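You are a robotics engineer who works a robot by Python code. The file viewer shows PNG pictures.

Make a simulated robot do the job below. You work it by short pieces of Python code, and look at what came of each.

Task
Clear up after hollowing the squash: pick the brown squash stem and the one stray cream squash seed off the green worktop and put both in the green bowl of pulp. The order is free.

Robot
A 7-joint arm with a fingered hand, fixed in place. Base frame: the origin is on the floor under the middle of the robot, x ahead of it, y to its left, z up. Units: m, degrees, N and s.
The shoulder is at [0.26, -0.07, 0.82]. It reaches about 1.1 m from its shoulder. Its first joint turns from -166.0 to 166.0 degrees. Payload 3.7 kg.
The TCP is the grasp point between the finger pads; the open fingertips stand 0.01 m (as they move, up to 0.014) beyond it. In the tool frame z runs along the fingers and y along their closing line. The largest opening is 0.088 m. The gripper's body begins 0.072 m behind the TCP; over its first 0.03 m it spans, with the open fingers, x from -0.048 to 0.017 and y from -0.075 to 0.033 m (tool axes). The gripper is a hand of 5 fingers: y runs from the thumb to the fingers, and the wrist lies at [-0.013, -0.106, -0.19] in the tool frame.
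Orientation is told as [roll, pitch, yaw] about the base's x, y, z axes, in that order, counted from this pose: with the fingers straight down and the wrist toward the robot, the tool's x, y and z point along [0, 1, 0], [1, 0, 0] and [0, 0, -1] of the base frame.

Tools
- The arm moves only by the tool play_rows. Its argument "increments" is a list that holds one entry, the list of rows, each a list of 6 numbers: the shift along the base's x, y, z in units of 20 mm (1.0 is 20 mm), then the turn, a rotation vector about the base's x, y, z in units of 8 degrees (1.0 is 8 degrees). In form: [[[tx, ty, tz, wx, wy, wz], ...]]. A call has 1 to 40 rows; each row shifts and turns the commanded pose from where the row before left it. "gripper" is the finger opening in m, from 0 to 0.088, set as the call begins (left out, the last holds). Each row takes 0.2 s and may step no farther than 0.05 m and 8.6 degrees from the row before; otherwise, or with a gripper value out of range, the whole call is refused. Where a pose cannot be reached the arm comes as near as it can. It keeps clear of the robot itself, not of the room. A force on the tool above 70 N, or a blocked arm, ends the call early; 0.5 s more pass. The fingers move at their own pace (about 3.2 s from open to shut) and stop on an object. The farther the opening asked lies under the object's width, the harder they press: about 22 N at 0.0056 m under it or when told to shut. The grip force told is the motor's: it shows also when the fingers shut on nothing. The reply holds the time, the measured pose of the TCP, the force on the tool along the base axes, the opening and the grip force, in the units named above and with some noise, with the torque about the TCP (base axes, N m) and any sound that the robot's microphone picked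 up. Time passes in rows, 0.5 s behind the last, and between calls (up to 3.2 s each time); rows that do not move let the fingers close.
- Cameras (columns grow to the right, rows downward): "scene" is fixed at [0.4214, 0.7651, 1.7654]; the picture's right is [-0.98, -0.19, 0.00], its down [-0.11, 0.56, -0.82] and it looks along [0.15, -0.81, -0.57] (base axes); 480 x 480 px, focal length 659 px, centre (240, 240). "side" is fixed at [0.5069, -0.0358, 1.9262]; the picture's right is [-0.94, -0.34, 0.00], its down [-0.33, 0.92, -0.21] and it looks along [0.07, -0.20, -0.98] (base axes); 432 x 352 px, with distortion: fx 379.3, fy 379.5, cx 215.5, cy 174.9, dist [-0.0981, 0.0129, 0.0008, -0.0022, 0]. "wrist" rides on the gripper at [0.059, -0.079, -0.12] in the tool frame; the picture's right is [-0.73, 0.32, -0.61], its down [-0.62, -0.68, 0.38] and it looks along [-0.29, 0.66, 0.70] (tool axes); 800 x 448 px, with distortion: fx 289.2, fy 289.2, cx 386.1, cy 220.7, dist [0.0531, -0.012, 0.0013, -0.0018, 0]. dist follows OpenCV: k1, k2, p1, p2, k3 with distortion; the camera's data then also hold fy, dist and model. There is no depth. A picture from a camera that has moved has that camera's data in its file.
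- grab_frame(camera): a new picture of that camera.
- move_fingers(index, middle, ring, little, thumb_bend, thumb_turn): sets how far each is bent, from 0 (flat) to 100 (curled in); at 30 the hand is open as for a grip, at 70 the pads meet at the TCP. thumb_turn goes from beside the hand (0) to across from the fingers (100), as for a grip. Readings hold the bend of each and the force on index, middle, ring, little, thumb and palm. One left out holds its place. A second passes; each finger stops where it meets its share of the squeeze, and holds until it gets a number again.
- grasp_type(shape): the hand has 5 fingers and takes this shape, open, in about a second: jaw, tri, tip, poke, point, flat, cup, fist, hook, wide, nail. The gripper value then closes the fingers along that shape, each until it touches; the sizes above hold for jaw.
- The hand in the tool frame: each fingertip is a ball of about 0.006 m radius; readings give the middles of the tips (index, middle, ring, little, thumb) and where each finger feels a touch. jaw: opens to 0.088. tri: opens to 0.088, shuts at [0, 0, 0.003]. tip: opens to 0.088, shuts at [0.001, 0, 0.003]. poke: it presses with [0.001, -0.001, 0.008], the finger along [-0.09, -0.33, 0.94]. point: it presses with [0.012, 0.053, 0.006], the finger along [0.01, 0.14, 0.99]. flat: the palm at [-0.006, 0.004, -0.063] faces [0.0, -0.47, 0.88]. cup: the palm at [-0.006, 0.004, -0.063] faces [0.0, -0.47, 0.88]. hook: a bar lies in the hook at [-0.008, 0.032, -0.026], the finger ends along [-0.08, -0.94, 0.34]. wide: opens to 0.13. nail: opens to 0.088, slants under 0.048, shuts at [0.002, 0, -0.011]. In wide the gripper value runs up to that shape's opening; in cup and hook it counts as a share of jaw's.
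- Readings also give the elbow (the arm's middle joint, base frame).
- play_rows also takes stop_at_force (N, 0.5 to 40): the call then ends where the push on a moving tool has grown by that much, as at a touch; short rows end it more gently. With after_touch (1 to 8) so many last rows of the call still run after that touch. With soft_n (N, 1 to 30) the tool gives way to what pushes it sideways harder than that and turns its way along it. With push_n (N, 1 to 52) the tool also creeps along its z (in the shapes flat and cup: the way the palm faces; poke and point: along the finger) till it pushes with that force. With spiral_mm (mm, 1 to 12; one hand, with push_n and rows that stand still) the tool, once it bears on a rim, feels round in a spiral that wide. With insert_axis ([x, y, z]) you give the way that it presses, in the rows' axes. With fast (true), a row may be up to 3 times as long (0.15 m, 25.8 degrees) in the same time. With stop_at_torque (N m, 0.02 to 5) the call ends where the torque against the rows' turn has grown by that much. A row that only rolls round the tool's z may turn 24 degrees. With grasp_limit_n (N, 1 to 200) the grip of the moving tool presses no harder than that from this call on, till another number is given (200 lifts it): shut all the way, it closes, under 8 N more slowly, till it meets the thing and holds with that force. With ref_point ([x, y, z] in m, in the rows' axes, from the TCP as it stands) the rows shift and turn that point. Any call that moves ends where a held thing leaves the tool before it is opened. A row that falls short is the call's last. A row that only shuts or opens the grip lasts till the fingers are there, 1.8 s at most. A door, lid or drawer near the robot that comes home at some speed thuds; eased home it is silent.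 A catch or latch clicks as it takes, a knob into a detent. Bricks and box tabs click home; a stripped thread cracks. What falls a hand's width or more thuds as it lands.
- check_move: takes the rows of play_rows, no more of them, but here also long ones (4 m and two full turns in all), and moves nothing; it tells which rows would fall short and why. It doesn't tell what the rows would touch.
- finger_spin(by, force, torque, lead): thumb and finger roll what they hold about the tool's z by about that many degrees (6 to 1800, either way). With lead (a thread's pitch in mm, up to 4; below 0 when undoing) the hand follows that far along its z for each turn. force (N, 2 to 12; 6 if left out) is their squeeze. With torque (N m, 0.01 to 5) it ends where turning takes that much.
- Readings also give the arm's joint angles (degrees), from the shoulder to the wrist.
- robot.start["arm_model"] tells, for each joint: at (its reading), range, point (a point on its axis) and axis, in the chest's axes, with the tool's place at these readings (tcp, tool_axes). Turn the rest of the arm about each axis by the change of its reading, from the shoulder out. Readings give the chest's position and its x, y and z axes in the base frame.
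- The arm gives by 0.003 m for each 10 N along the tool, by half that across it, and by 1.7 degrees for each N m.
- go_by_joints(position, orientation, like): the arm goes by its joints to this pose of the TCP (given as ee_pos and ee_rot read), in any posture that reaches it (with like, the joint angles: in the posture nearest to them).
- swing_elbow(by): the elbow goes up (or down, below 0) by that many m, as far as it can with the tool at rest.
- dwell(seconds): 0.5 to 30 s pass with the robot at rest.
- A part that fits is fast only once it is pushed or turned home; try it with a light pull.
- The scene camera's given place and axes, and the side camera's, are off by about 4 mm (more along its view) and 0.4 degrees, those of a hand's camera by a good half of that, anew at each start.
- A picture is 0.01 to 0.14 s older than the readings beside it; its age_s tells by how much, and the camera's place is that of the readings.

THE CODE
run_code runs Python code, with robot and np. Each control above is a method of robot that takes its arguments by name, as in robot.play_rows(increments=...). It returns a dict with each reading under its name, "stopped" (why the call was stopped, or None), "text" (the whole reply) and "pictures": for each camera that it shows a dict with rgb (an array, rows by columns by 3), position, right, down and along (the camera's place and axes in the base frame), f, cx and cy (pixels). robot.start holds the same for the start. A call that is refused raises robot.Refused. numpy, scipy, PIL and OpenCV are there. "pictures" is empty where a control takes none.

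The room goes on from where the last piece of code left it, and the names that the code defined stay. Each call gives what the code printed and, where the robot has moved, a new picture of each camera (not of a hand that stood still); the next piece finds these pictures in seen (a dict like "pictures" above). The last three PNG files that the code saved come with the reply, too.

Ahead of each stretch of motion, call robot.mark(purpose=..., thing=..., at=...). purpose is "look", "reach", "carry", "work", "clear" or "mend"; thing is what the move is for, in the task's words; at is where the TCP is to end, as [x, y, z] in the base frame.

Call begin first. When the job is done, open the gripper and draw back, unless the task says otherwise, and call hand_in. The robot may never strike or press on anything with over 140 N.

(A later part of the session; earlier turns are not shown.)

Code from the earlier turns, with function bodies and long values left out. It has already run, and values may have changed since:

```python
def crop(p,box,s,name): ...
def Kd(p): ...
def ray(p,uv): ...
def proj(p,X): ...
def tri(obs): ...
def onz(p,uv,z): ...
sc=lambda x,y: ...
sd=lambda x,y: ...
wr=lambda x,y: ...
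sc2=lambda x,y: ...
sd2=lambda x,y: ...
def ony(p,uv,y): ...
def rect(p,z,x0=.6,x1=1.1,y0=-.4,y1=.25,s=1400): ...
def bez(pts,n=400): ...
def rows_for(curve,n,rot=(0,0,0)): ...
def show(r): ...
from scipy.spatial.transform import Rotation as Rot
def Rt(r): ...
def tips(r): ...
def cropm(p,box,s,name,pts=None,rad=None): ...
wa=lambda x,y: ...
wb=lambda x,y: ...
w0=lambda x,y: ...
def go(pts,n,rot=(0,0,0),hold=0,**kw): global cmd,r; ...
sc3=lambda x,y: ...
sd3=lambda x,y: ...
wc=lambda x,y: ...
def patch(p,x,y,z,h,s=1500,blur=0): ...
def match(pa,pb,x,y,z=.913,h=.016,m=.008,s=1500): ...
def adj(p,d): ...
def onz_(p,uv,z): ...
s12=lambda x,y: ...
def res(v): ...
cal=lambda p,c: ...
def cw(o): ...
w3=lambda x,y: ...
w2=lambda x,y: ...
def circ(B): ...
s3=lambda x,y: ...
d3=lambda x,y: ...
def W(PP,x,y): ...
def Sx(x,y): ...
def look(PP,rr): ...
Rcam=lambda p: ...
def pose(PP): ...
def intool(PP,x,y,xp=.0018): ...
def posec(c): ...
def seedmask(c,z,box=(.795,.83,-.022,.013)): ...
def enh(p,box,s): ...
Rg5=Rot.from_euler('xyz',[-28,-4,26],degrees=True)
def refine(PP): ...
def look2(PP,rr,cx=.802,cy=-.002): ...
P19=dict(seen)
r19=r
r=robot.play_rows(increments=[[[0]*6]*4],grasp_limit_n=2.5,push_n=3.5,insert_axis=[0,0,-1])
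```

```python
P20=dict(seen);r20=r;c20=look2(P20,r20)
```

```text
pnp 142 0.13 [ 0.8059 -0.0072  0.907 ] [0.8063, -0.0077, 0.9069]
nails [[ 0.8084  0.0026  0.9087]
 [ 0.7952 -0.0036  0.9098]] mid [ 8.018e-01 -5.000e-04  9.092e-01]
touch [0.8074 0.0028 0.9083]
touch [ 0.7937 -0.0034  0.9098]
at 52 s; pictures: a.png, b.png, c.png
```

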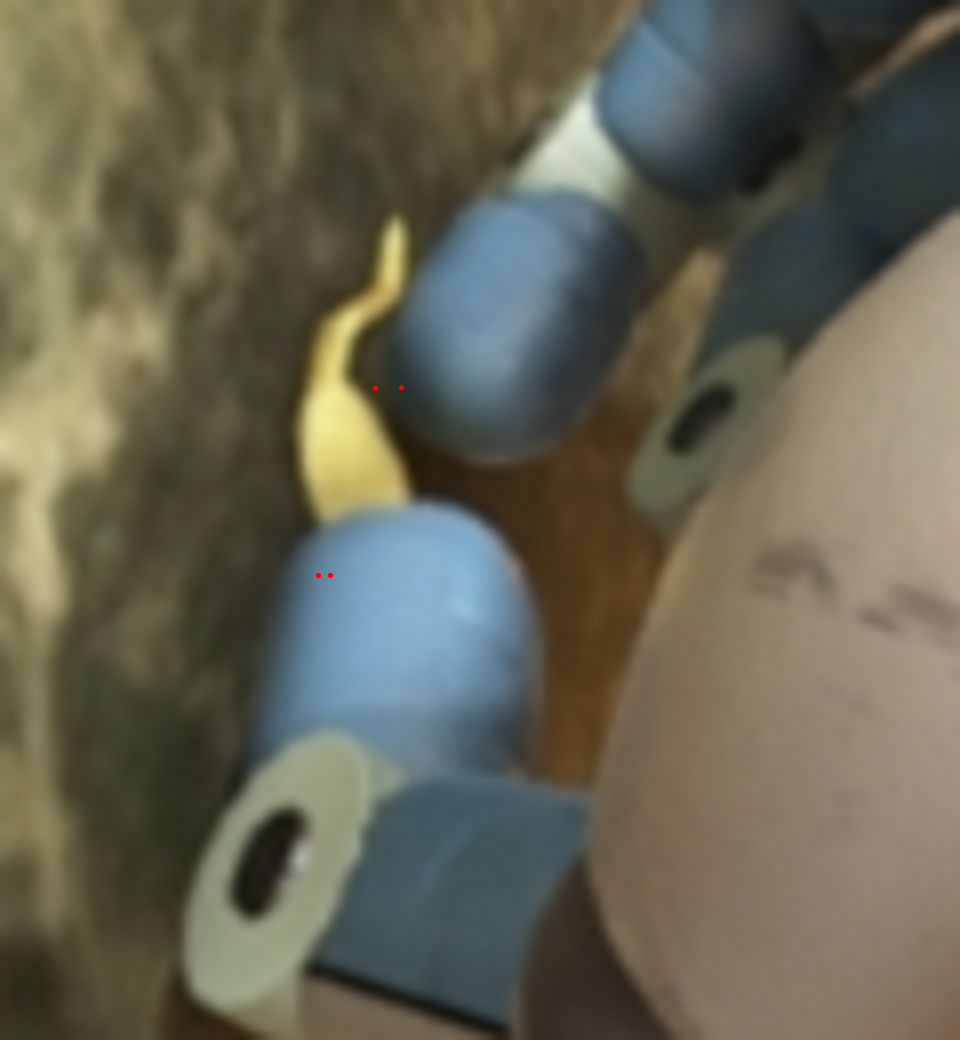

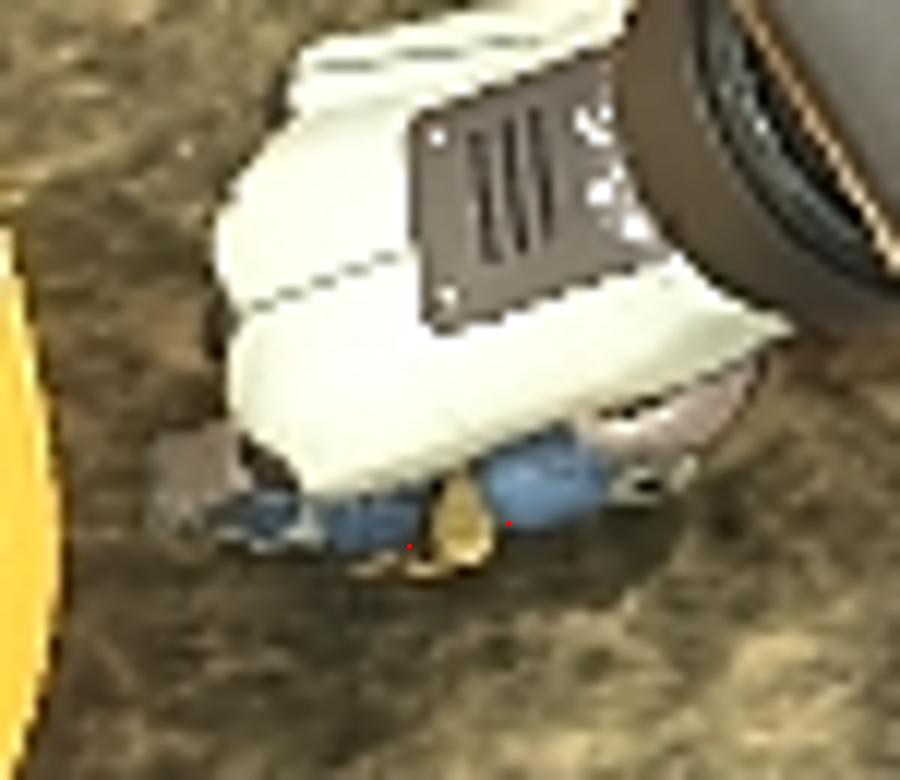

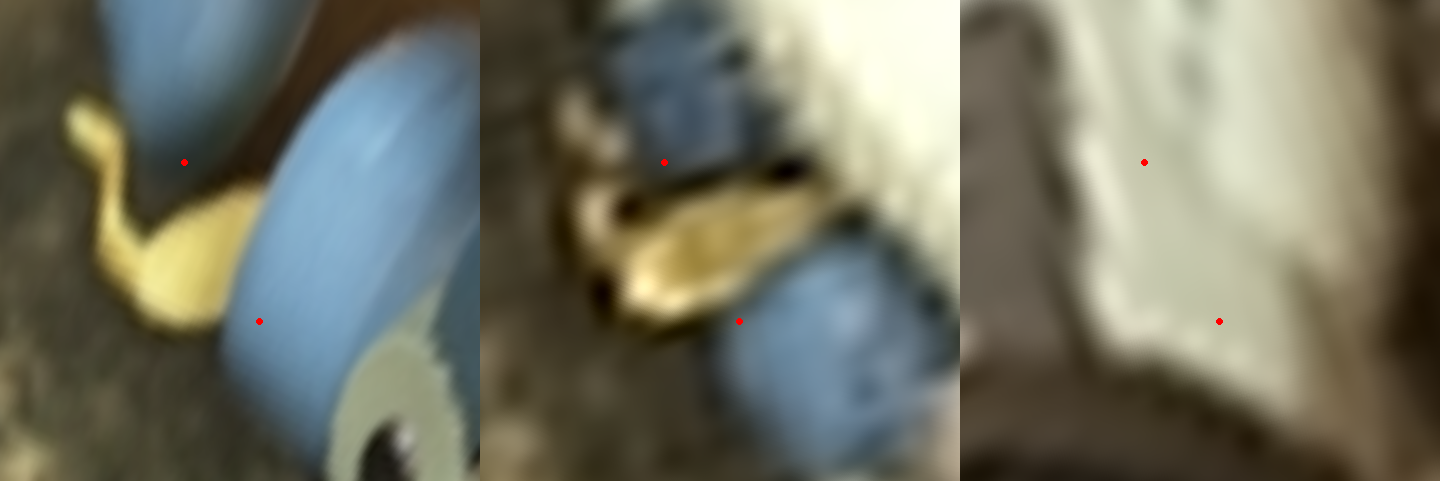

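```python
Rg6=Rot.from_euler('xyz',[-28,-6,26],degrees=True)
rv=np.degrees((Rg6*Rg5.inv()).as_rotvec())
ref=(Rt(r20)@np.array([0.006,-0.008,-0.0062])).round(4).tolist()
rows=[[0,0,0]+list(rv/8/2)]*2+[[0]*6]*2
r=robot.play_rows(increments=[rows],push_n=2.5,insert_axis=[0,0,-1],ref_point=ref);show(r)
```

```text
t: 53.4
ee_pos: [0.8061, -0.0078, 0.9072]
ee_rot: [-27.8, -5.9, 26.0]
ft_force: [-0.1, -0.5, 1.8]
mean force: [-0.49, -0.02, 2.03]
ft_torque: [0.02, 0.01, 0.01]
width: 0.0066
finger_force: 2.8
shape: nail
bend: [74.0, 96.0, 98.0, 99.0, 50.0, 100.0]
finger forces: [0.4, 0.1, 0.1, 0.0, 1.6, 0.0]
fingertips: [[0.003, 0.0075, -0.0106], [-0.0065, -0.0033, -0.0439], [-0.021, -0.0051, -0.0497], [-0.0314, -0.0055, -0.0551], [0.0024, -0.0094, -0.0126]]
touch: [[0.006, 0.0052, -0.0053], -, -, -, [0.0057, -0.0118, -0.0077]]
joint angles: [-25.4, 1.2, -14.5, 125.7, -70.2, 11.2, 41.9]
elbow: [0.3108, -0.058, 1.2851]
joints allow a turn about the tool's z of: [0.0, 0.0]
chest position: [0.2609, -0.0012, 0.82]
chest axes: [[1.0, 0.0, -0.0009], [0.0, 1.0, 0.0002], [0.0009, -0.0002, 1.0]]
stopped in row 4: the held thing left the tool; the commanded pose is now the measured one
at 54 s; pictures: scene, wrist, side
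```

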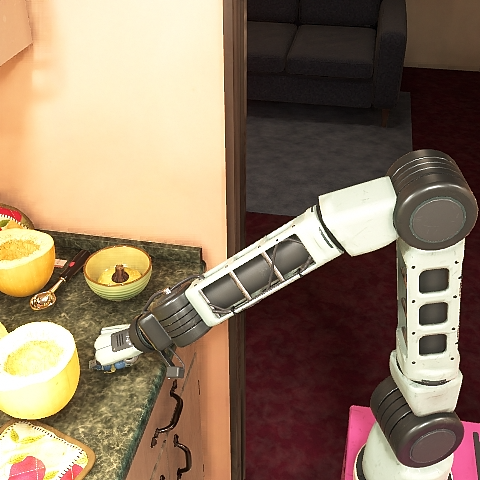

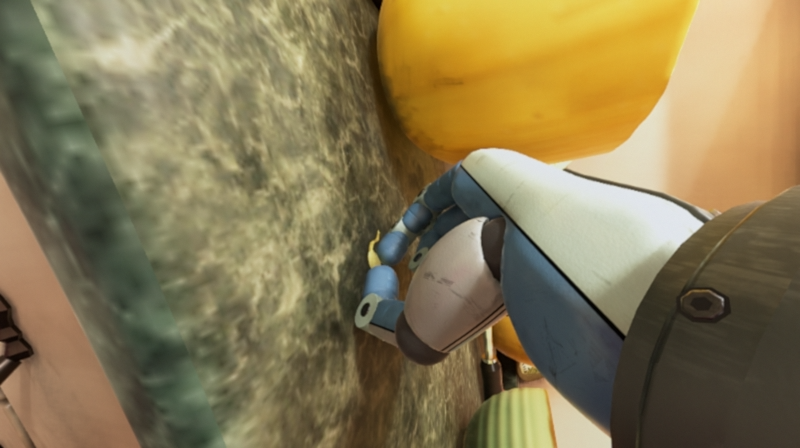

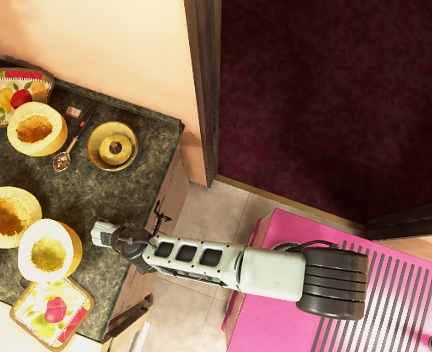

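```python
P21=dict(seen);r21=r;c21=look2(P21,r21)
```

```text
pnp 149 0.14 [ 0.8059 -0.0073  0.9078] [0.8061, -0.0078, 0.9072]
nails [[ 0.8065  0.0019  0.9089]
 [ 0.7957 -0.0025  0.9095]] mid [ 8.011e-01 -3.000e-04  9.092e-01]
touch [0.807  0.0019 0.9102]
touch [ 0.7912 -0.0048  0.9107]
at 54 s; pictures: a.png, b.png, c.png
```

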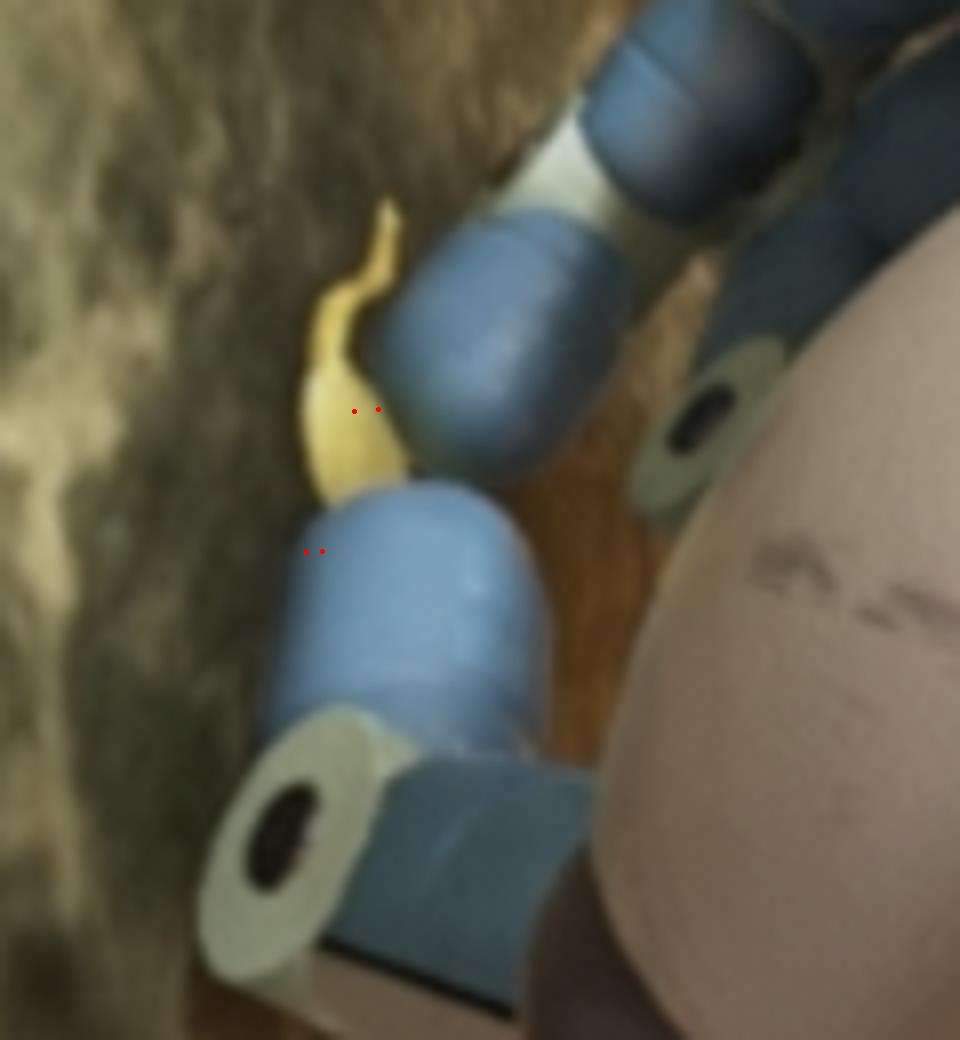

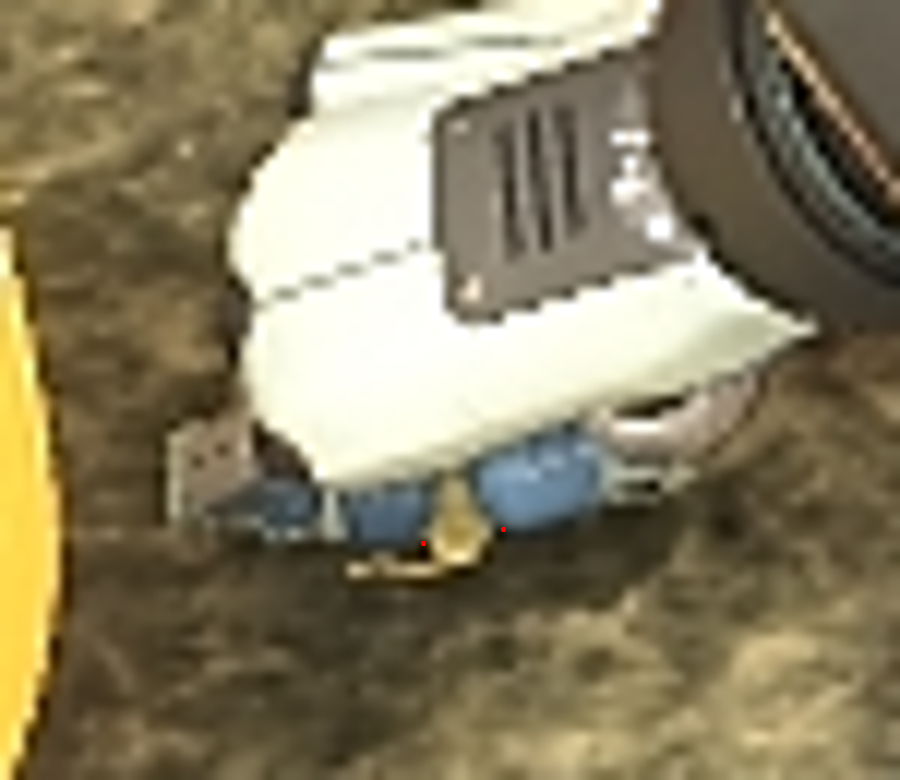

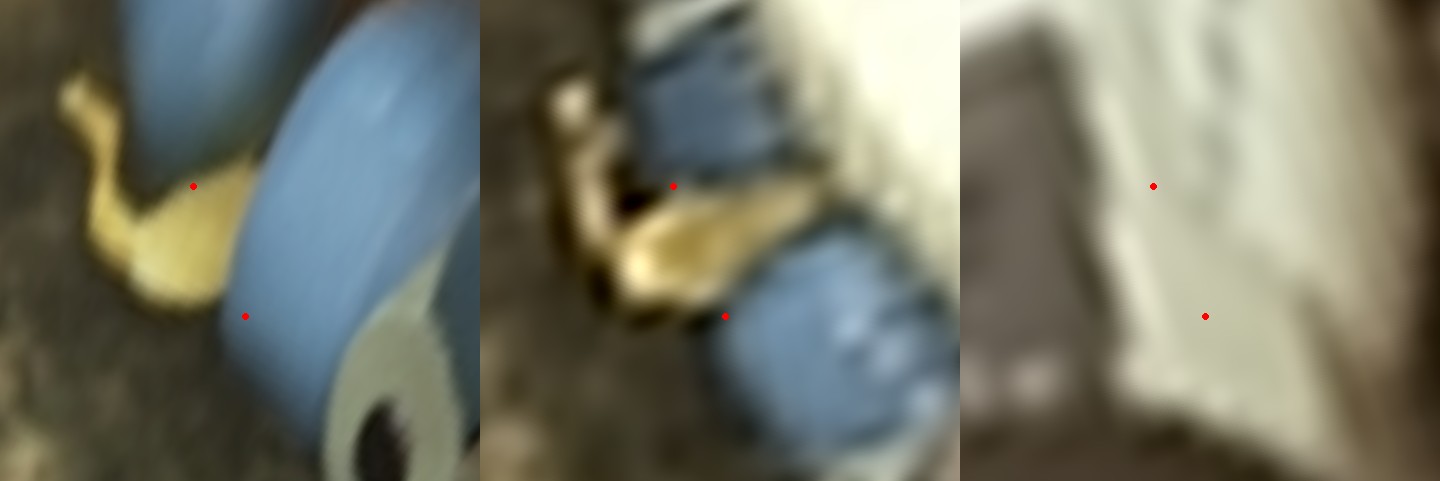

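```python
r=robot.play_rows(increments=[[[0]*6]*2],grasp_limit_n=2.0,push_n=1.5,insert_axis=[0,0,-1]);show(r)
```

```text
t: 54.9
ee_pos: [0.8059, -0.0079, 0.9077]
ee_rot: [-27.8, -5.9, 25.9]
ft_force: [0.6, 0.4, 0.7]
mean force: [0.06, -0.2, 2.1]
ft_torque: [0.04, 0.04, -0.02]
width: 0.0043
finger_force: 0.4
shape: nail
bend: [74.0, 94.0, 96.0, 97.0, 51.0, 100.0]
finger forces: [1.0, 0.0, 0.0, 0.0, 0.6, 0.0]
fingertips: [[0.0033, 0.0077, -0.0098], [-0.0067, -0.002, -0.0413], [-0.0206, -0.0065, -0.0466], [-0.0306, -0.0067, -0.0535], [0.0029, -0.0072, -0.0118]]
touch: [[0.0061, 0.0034, -0.0046], -, -, -, [0.0062, -0.0081, -0.0056]]
joint angles: [-25.4, 1.2, -14.5, 125.7, -70.0, 11.2, 41.8]
elbow: [0.3108, -0.058, 1.2851]
joints allow a turn about the tool's z of: [0.0, 0.0]
chest position: [0.261, -0.0011, 0.82]
chest axes: [[1.0, 0.0, -0.0009], [0.0, 1.0, 0.0002], [0.0009, -0.0002, 1.0]]
at 55 s; pictures: scene, wrist, side
```

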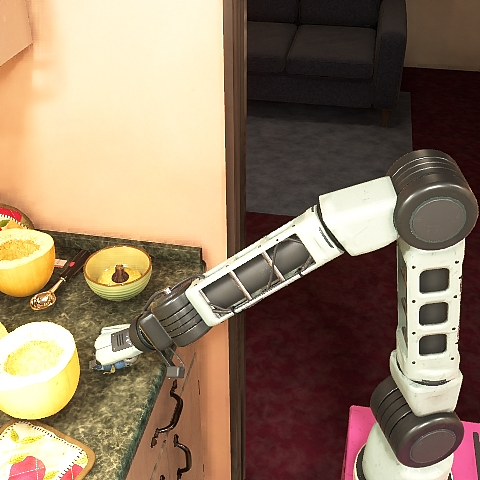

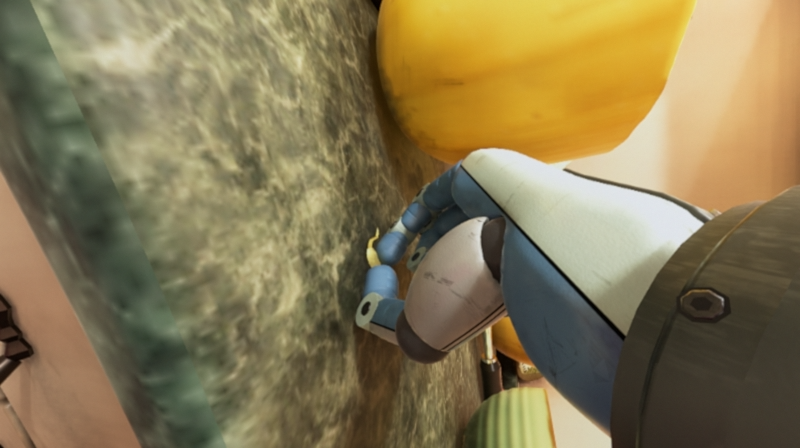

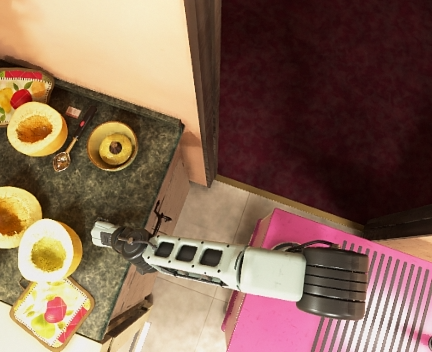

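```python
P22=dict(seen);r22=r;c22=look2(P22,r22)
```

```text
pnp 149 0.13 [ 0.8057 -0.0073  0.9081] [0.8059, -0.0079, 0.9077]
nails [[ 0.8066  0.0018  0.9085]
 [ 0.7975 -0.0015  0.9092]] mid [8.021e-01 2.000e-04 9.088e-01]
touch [8.054e-01 9.000e-04 9.097e-01]
touch [ 0.7948 -0.0036  0.9093]
at 55 s; pictures: a.png, b.png, c.png
```

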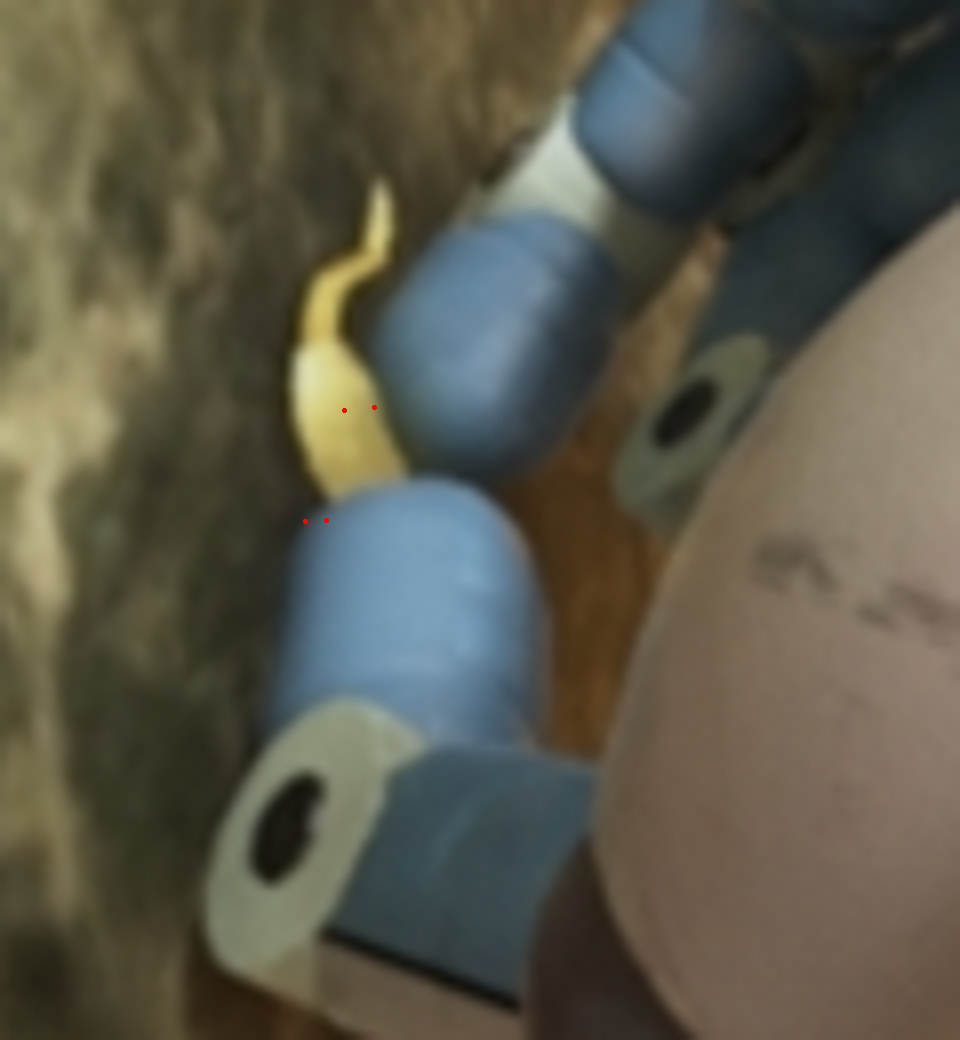

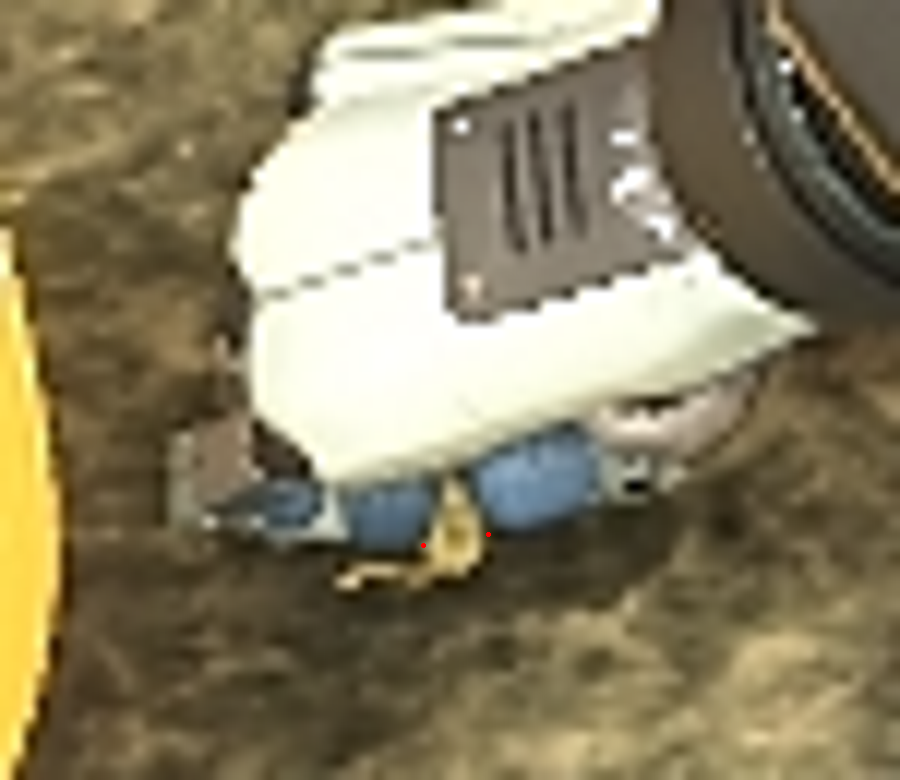

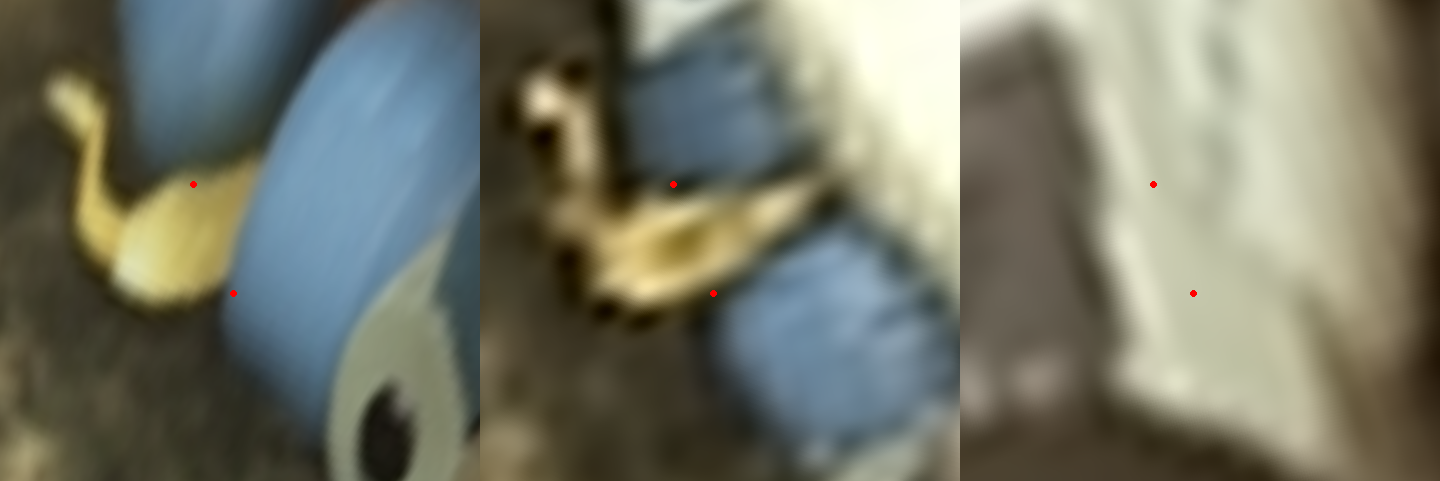

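```python
r=robot.play_rows(increments=[[[0]*6]*2],gripper=0.0019,grasp_limit_n=1.0);show(r)
```

```text
t: 55.6
ee_pos: [0.806, -0.0081, 0.9077]
ee_rot: [-27.8, -5.9, 25.9]
ft_force: [-0.3, 0.4, 2.4]
mean force: [-0.1, 0.03, 1.68]
ft_torque: [0.0, 0.01, 0.0]
width: 0.0039
finger_force: 1.9
shape: nail
bend: [75.0, 94.0, 96.0, 97.0, 51.0, 100.0]
finger forces: [0.8, 0.1, 0.0, 0.0, 1.1, 0.1]
fingertips: [[0.0031, 0.0067, -0.0108], [-0.0067, -0.002, -0.0413], [-0.0204, -0.0059, -0.0477], [-0.0306, -0.0067, -0.0535], [0.0029, -0.0072, -0.0118]]
touch: [[0.0063, 0.0048, -0.0049], -, -, -, [0.0058, -0.0098, -0.0054]]
joint angles: [-25.4, 1.2, -14.5, 125.6, -70.0, 11.2, 41.7]
elbow: [0.3108, -0.058, 1.2851]
joints allow a turn about the tool's z of: [0.0, 0.0]
chest position: [0.261, -0.0012, 0.82]
chest axes: [[1.0, 0.0, -0.0009], [0.0, 1.0, 0.0002], [0.0009, -0.0002, 1.0]]
at 56 s; pictures: scene, wrist, side
```

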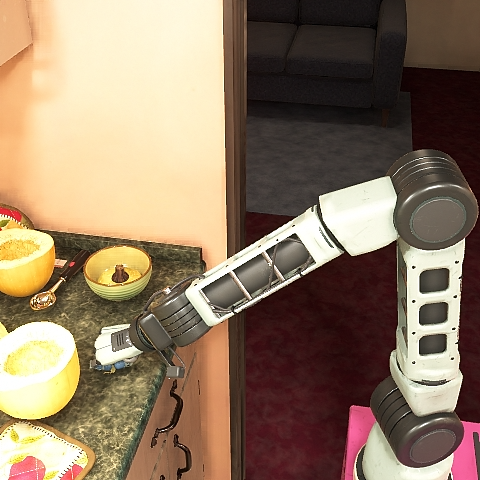

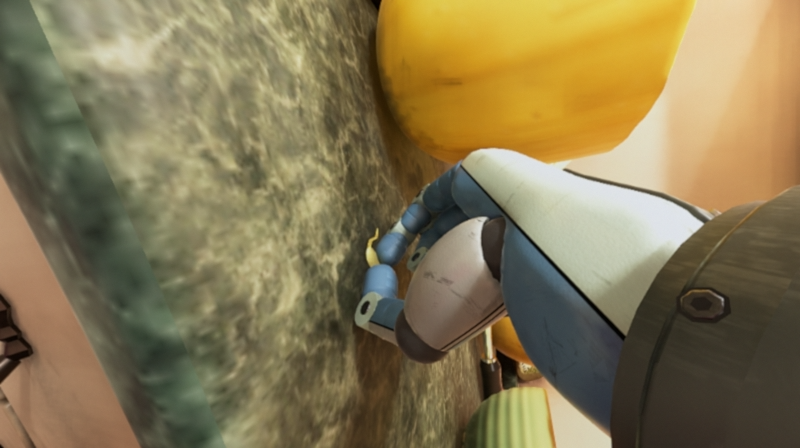

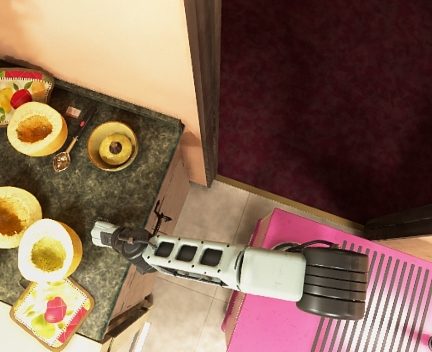

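```python
P23=dict(seen);r23=r;c23=look2(P23,r23)
```

```text
pnp 150 0.13 [ 0.8058 -0.0075  0.9082] [0.806, -0.0081, 0.9077]
nails [[ 0.8056  0.0014  0.9094]
 [ 0.7976 -0.0017  0.9092]] mid [ 8.016e-01 -2.000e-04  9.093e-01]
touch [0.8065 0.0015 0.9101]
touch [ 0.7935 -0.005   0.9092]
at 56 s; pictures: a.png, b.png, c.png
```

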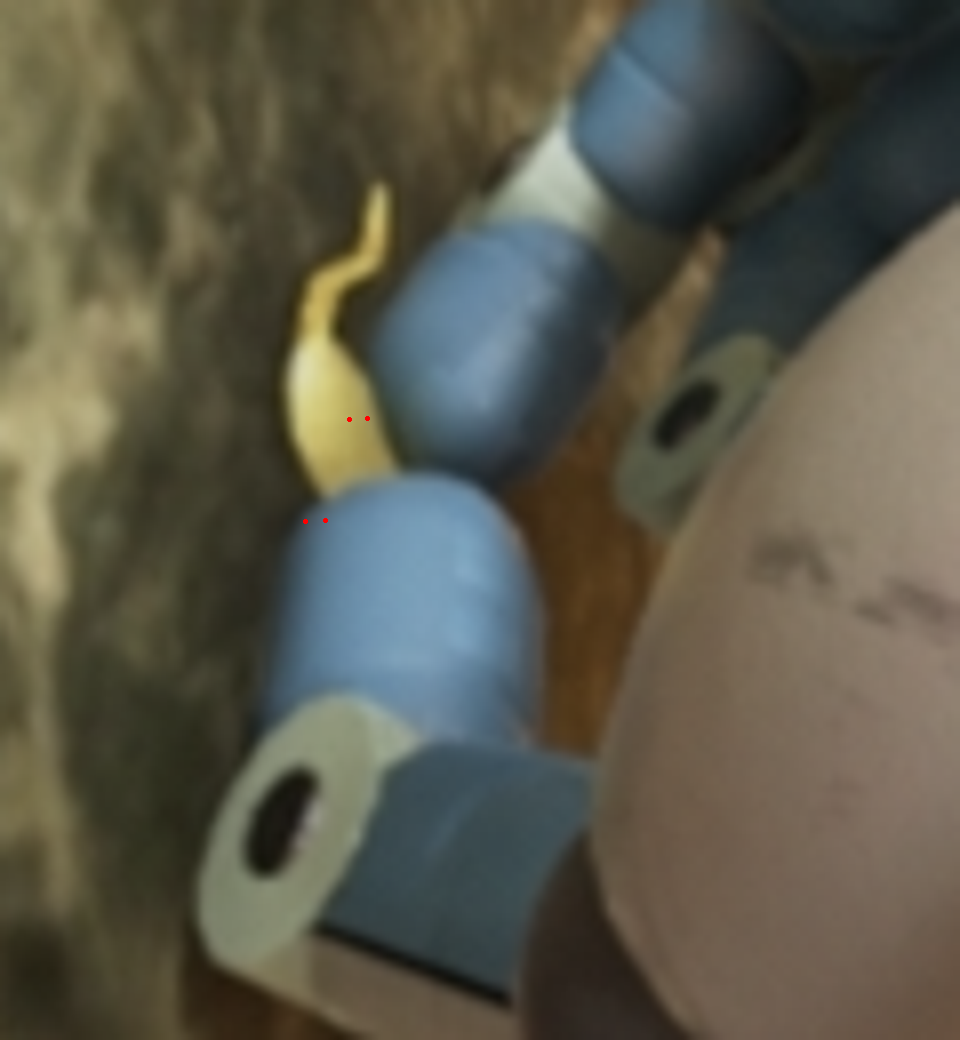

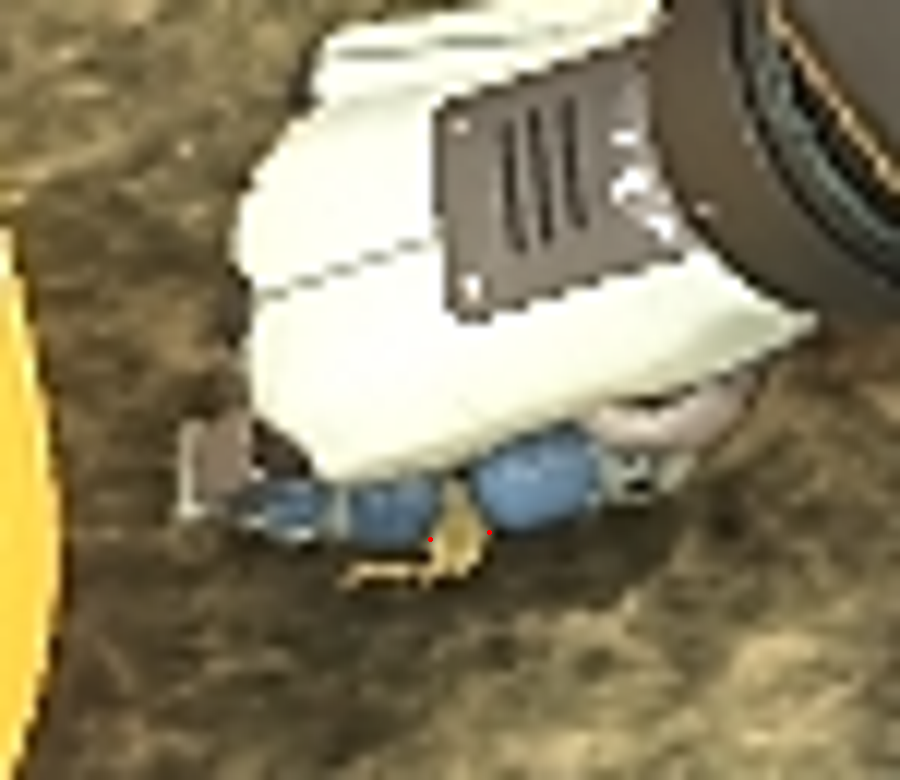

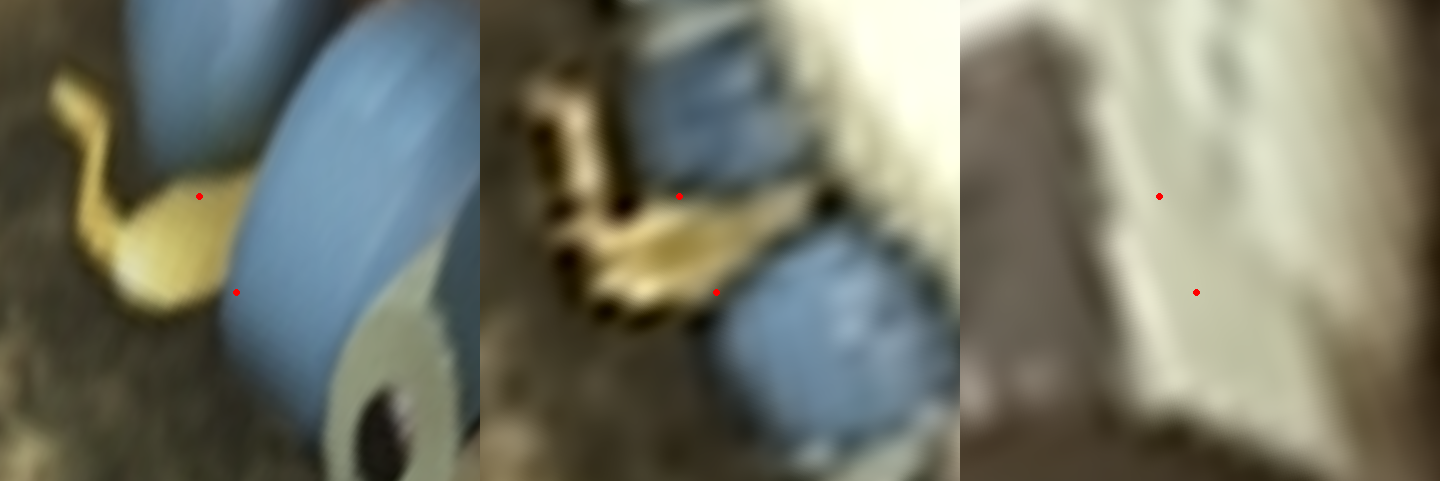

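```python
robot.mark(purpose="carry",thing="cream squash seed",at=[0.806,-0.008,0.914])
r=robot.play_rows(increments=[[[0,0,z,0,0,0] for z in (.03,.04,.06,.09,.09)]]);show(r)
```

```text
t: 56.8
ee_pos: [0.8049, -0.0076, 0.9131]
ee_rot: [-27.9, -5.9, 25.9]
ft_force: [0.0, -0.2, 0.9]
ft_torque: [0.04, -0.01, -0.02]
width: 0.0033
finger_force: 0.1
shape: nail
bend: [75.0, 93.0, 95.0, 96.0, 51.0, 100.0]
finger forces: [0.1, 0.0, 0.0, 0.0, 0.1, 0.0]
fingertips: [[0.0025, 0.0077, -0.0096], [-0.0068, -0.0028, -0.0399], [-0.0206, -0.0057, -0.0462], [-0.0309, -0.0053, -0.0521], [0.0029, -0.0072, -0.0118]]
joint angles: [-25.3, 0.9, -14.2, 125.3, -67.2, 11.7, 38.8]
elbow: [0.307, -0.0597, 1.2843]
joints allow a turn about the tool's z of: [0.0, 0.0]
chest position: [0.261, -0.0012, 0.82]
chest axes: [[1.0, 0.0, -0.001], [0.0, 1.0, 0.0002], [0.001, -0.0002, 1.0]]
stopped in row 5: the held thing left the tool; the commanded pose is now the measured one
at 57 s; pictures: scene, wrist, side
```

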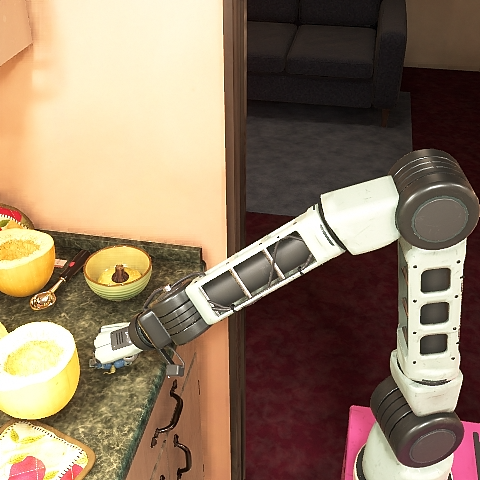

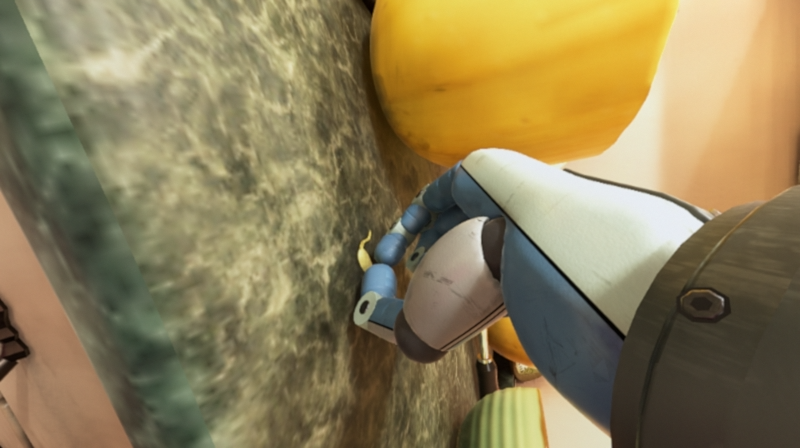

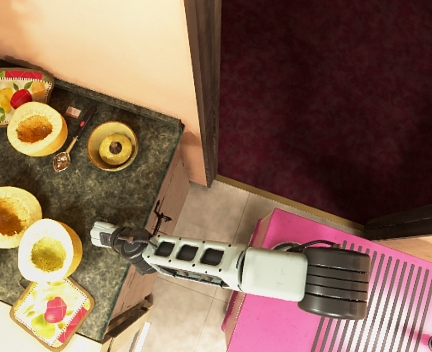

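```python
P24=dict(seen);r24=r;c24=look2(P24,r24)
```

```text
pnp 166 0.13 [ 0.8055 -0.0067  0.9126] [0.8049, -0.0076, 0.9131]
nails [[ 8.068e-01  1.700e-03  9.132e-01]
 [ 7.973e-01 -9.000e-04  9.137e-01]] mid [8.020e-01 4.000e-04 9.134e-01]
at 57 s; pictures: a.png, b.png, c.png
```

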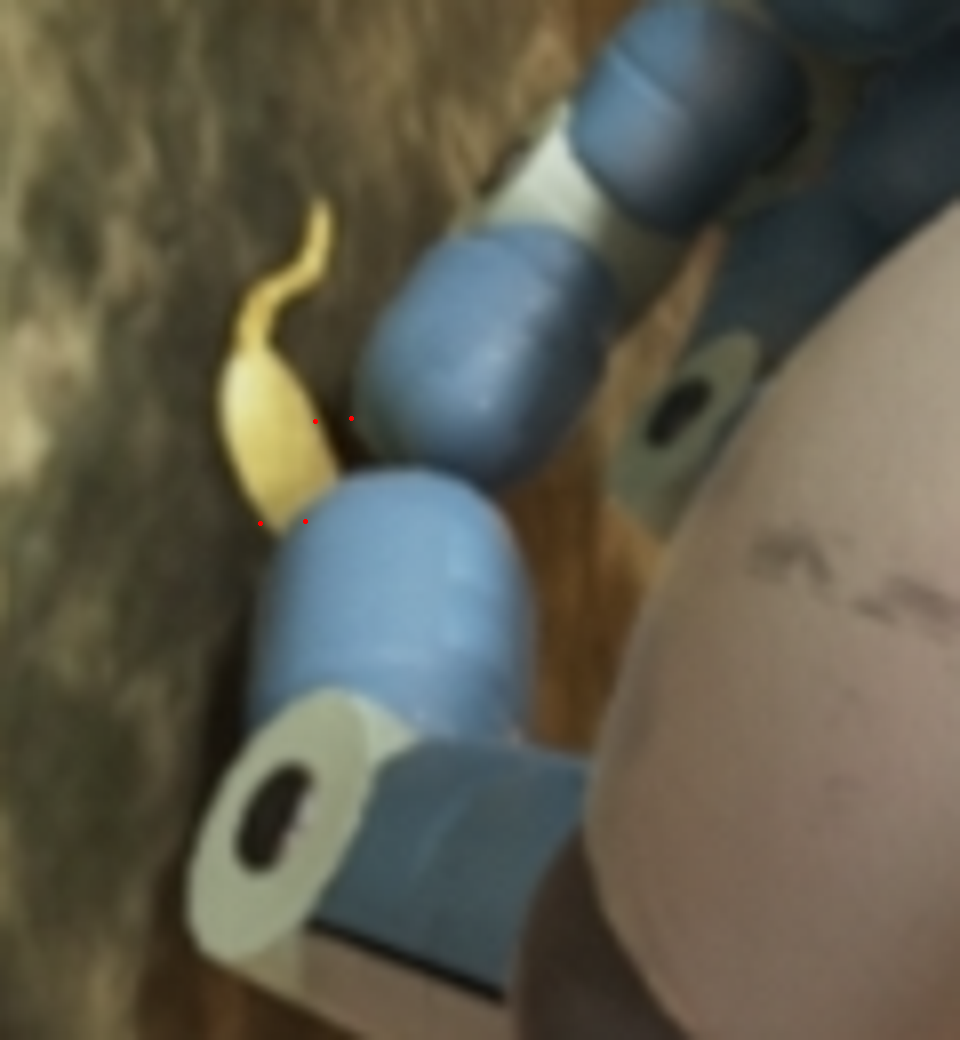

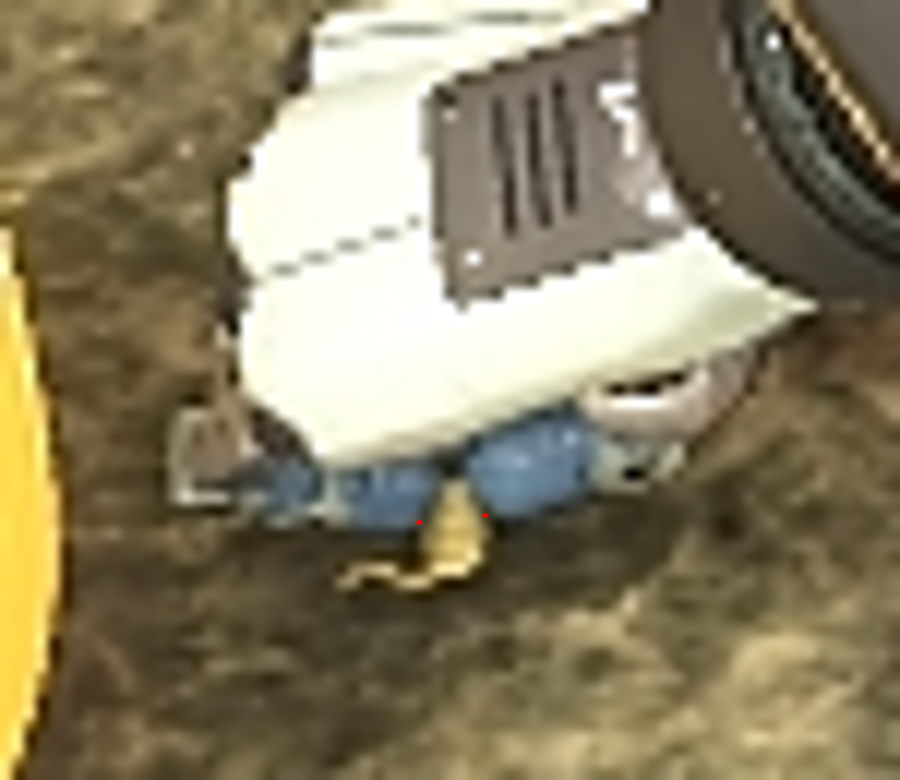

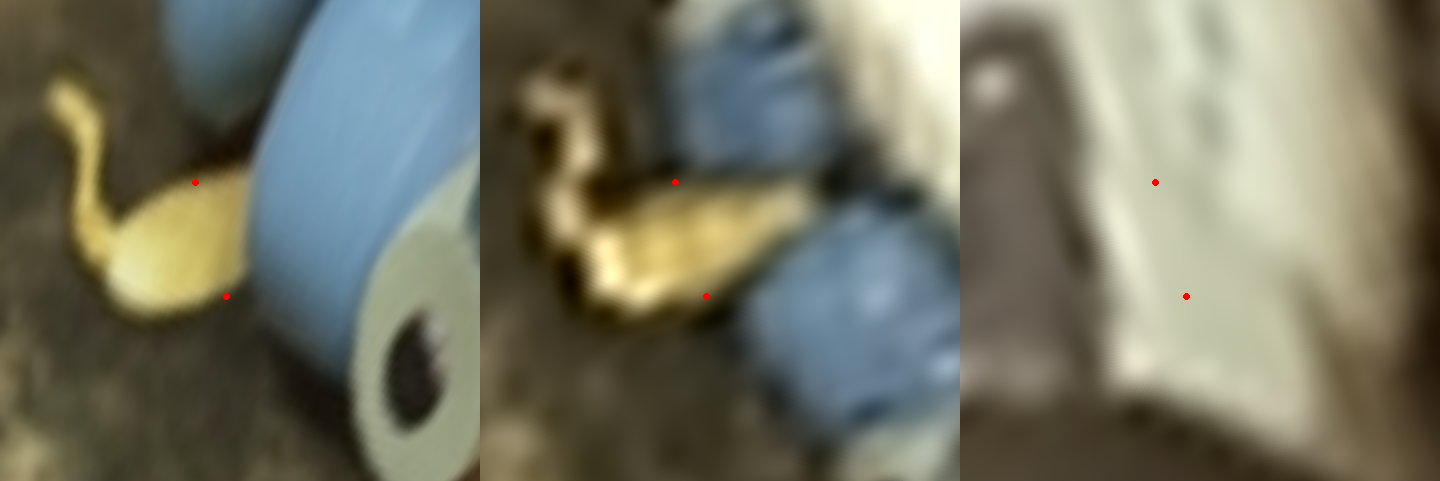

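```python
robot.mark(purpose="mend",thing="cream squash seed",at=[0.8052,-0.0057,0.9075])
Rg7=Rot.from_euler('xyz',[-30,-5,27],degrees=True);Rc=Rot.from_euler('xyz',r24['ee_rot'],degrees=True)
rv=np.degrees((Rg7*Rc.inv()).as_rotvec())
ref=(Rt(r24)@np.array([0.006,0,-0.005])).round(4).tolist()
d=np.array([-0.0004,0.0017,0])/0.02
rows=[list(d/2)+list(rv/16)]*2+[[0,0,-0.07,0,0,0]]*2
r=robot.play_rows(increments=[rows],gripper=0.009,ref_point=ref);print(r['ee_pos'],r['width'],r['finger forces'])
r=robot.play_rows(increments=[[[0]*6]*3],push_n=2.5,insert_axis=[0,0,-1]);show(r)
```

```text
[0.8063, -0.0045, 0.9101] 0.0089 [0.0, 0.1, 0.0, 0.0, 0.0, 0.0]
t: 58.8
ee_pos: [0.8058, -0.0048, 0.9079]
ee_rot: [-30.2, -5.1, 27.0]
ft_force: [-0.8, -0.5, 4.0]
mean force: [-0.38, -0.17, 1.44]
ft_torque: [0.02, 0.05, 0.0]
width: 0.0096
finger_force: 0.1
shape: nail
bend: [73.0, 93.0, 95.0, 96.0, 50.0, 100.0]
finger forces: [0.0, 0.0, 0.0, 0.0, 3.9, 0.0]
fingertips: [[0.0021, 0.0115, -0.0102], [-0.0068, -0.0028, -0.0399], [-0.0206, -0.0057, -0.0462], [-0.0309, -0.0053, -0.0521], [0.0006, -0.0108, -0.0118]]
touch: [-, -, -, -, [0.0047, -0.0088, -0.0059]]
joint angles: [-25.9, 1.3, -14.0, 125.8, -74.5, 12.5, 44.5]
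elbow: [0.3108, -0.0552, 1.2825]
joints allow a turn about the tool's z of: [0.0, 0.0]
chest position: [0.2609, -0.0012, 0.8201]
chest axes: [[1.0, 0.0, -0.0008], [0.0, 1.0, 0.0002], [0.0008, -0.0002, 1.0]]
at 59 s; pictures: scene, wrist, side
```

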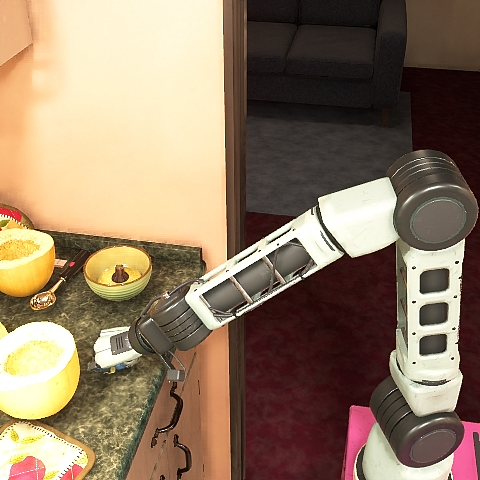

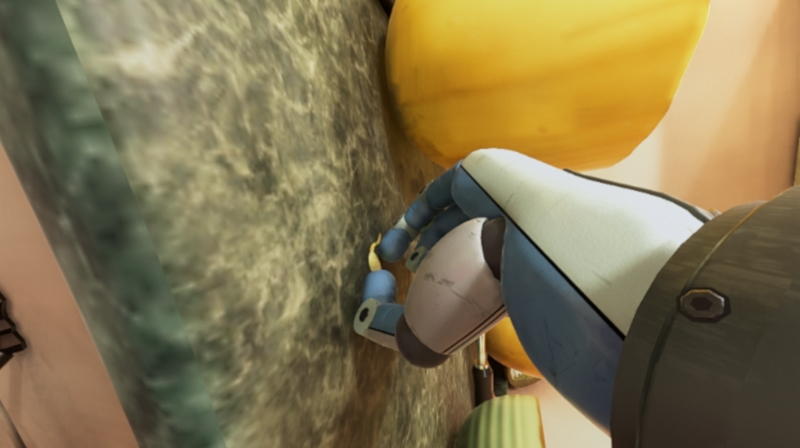

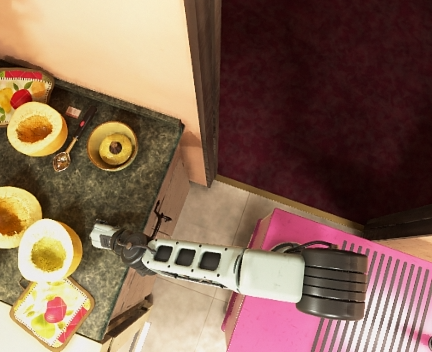

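```python
P25=dict(seen);r25=r;c25=look2(P25,r25)
```

```text
pnp 138 0.17 [ 0.8057 -0.0048  0.908 ] [0.8058, -0.0048, 0.9079]
nails [[ 0.8101  0.0053  0.9093]
 [ 0.795  -0.0025  0.9096]] mid [0.8026 0.0014 0.9094]
touch [ 0.7945 -0.0026  0.9099]
at 59 s; pictures: a.png, b.png, c.png
```

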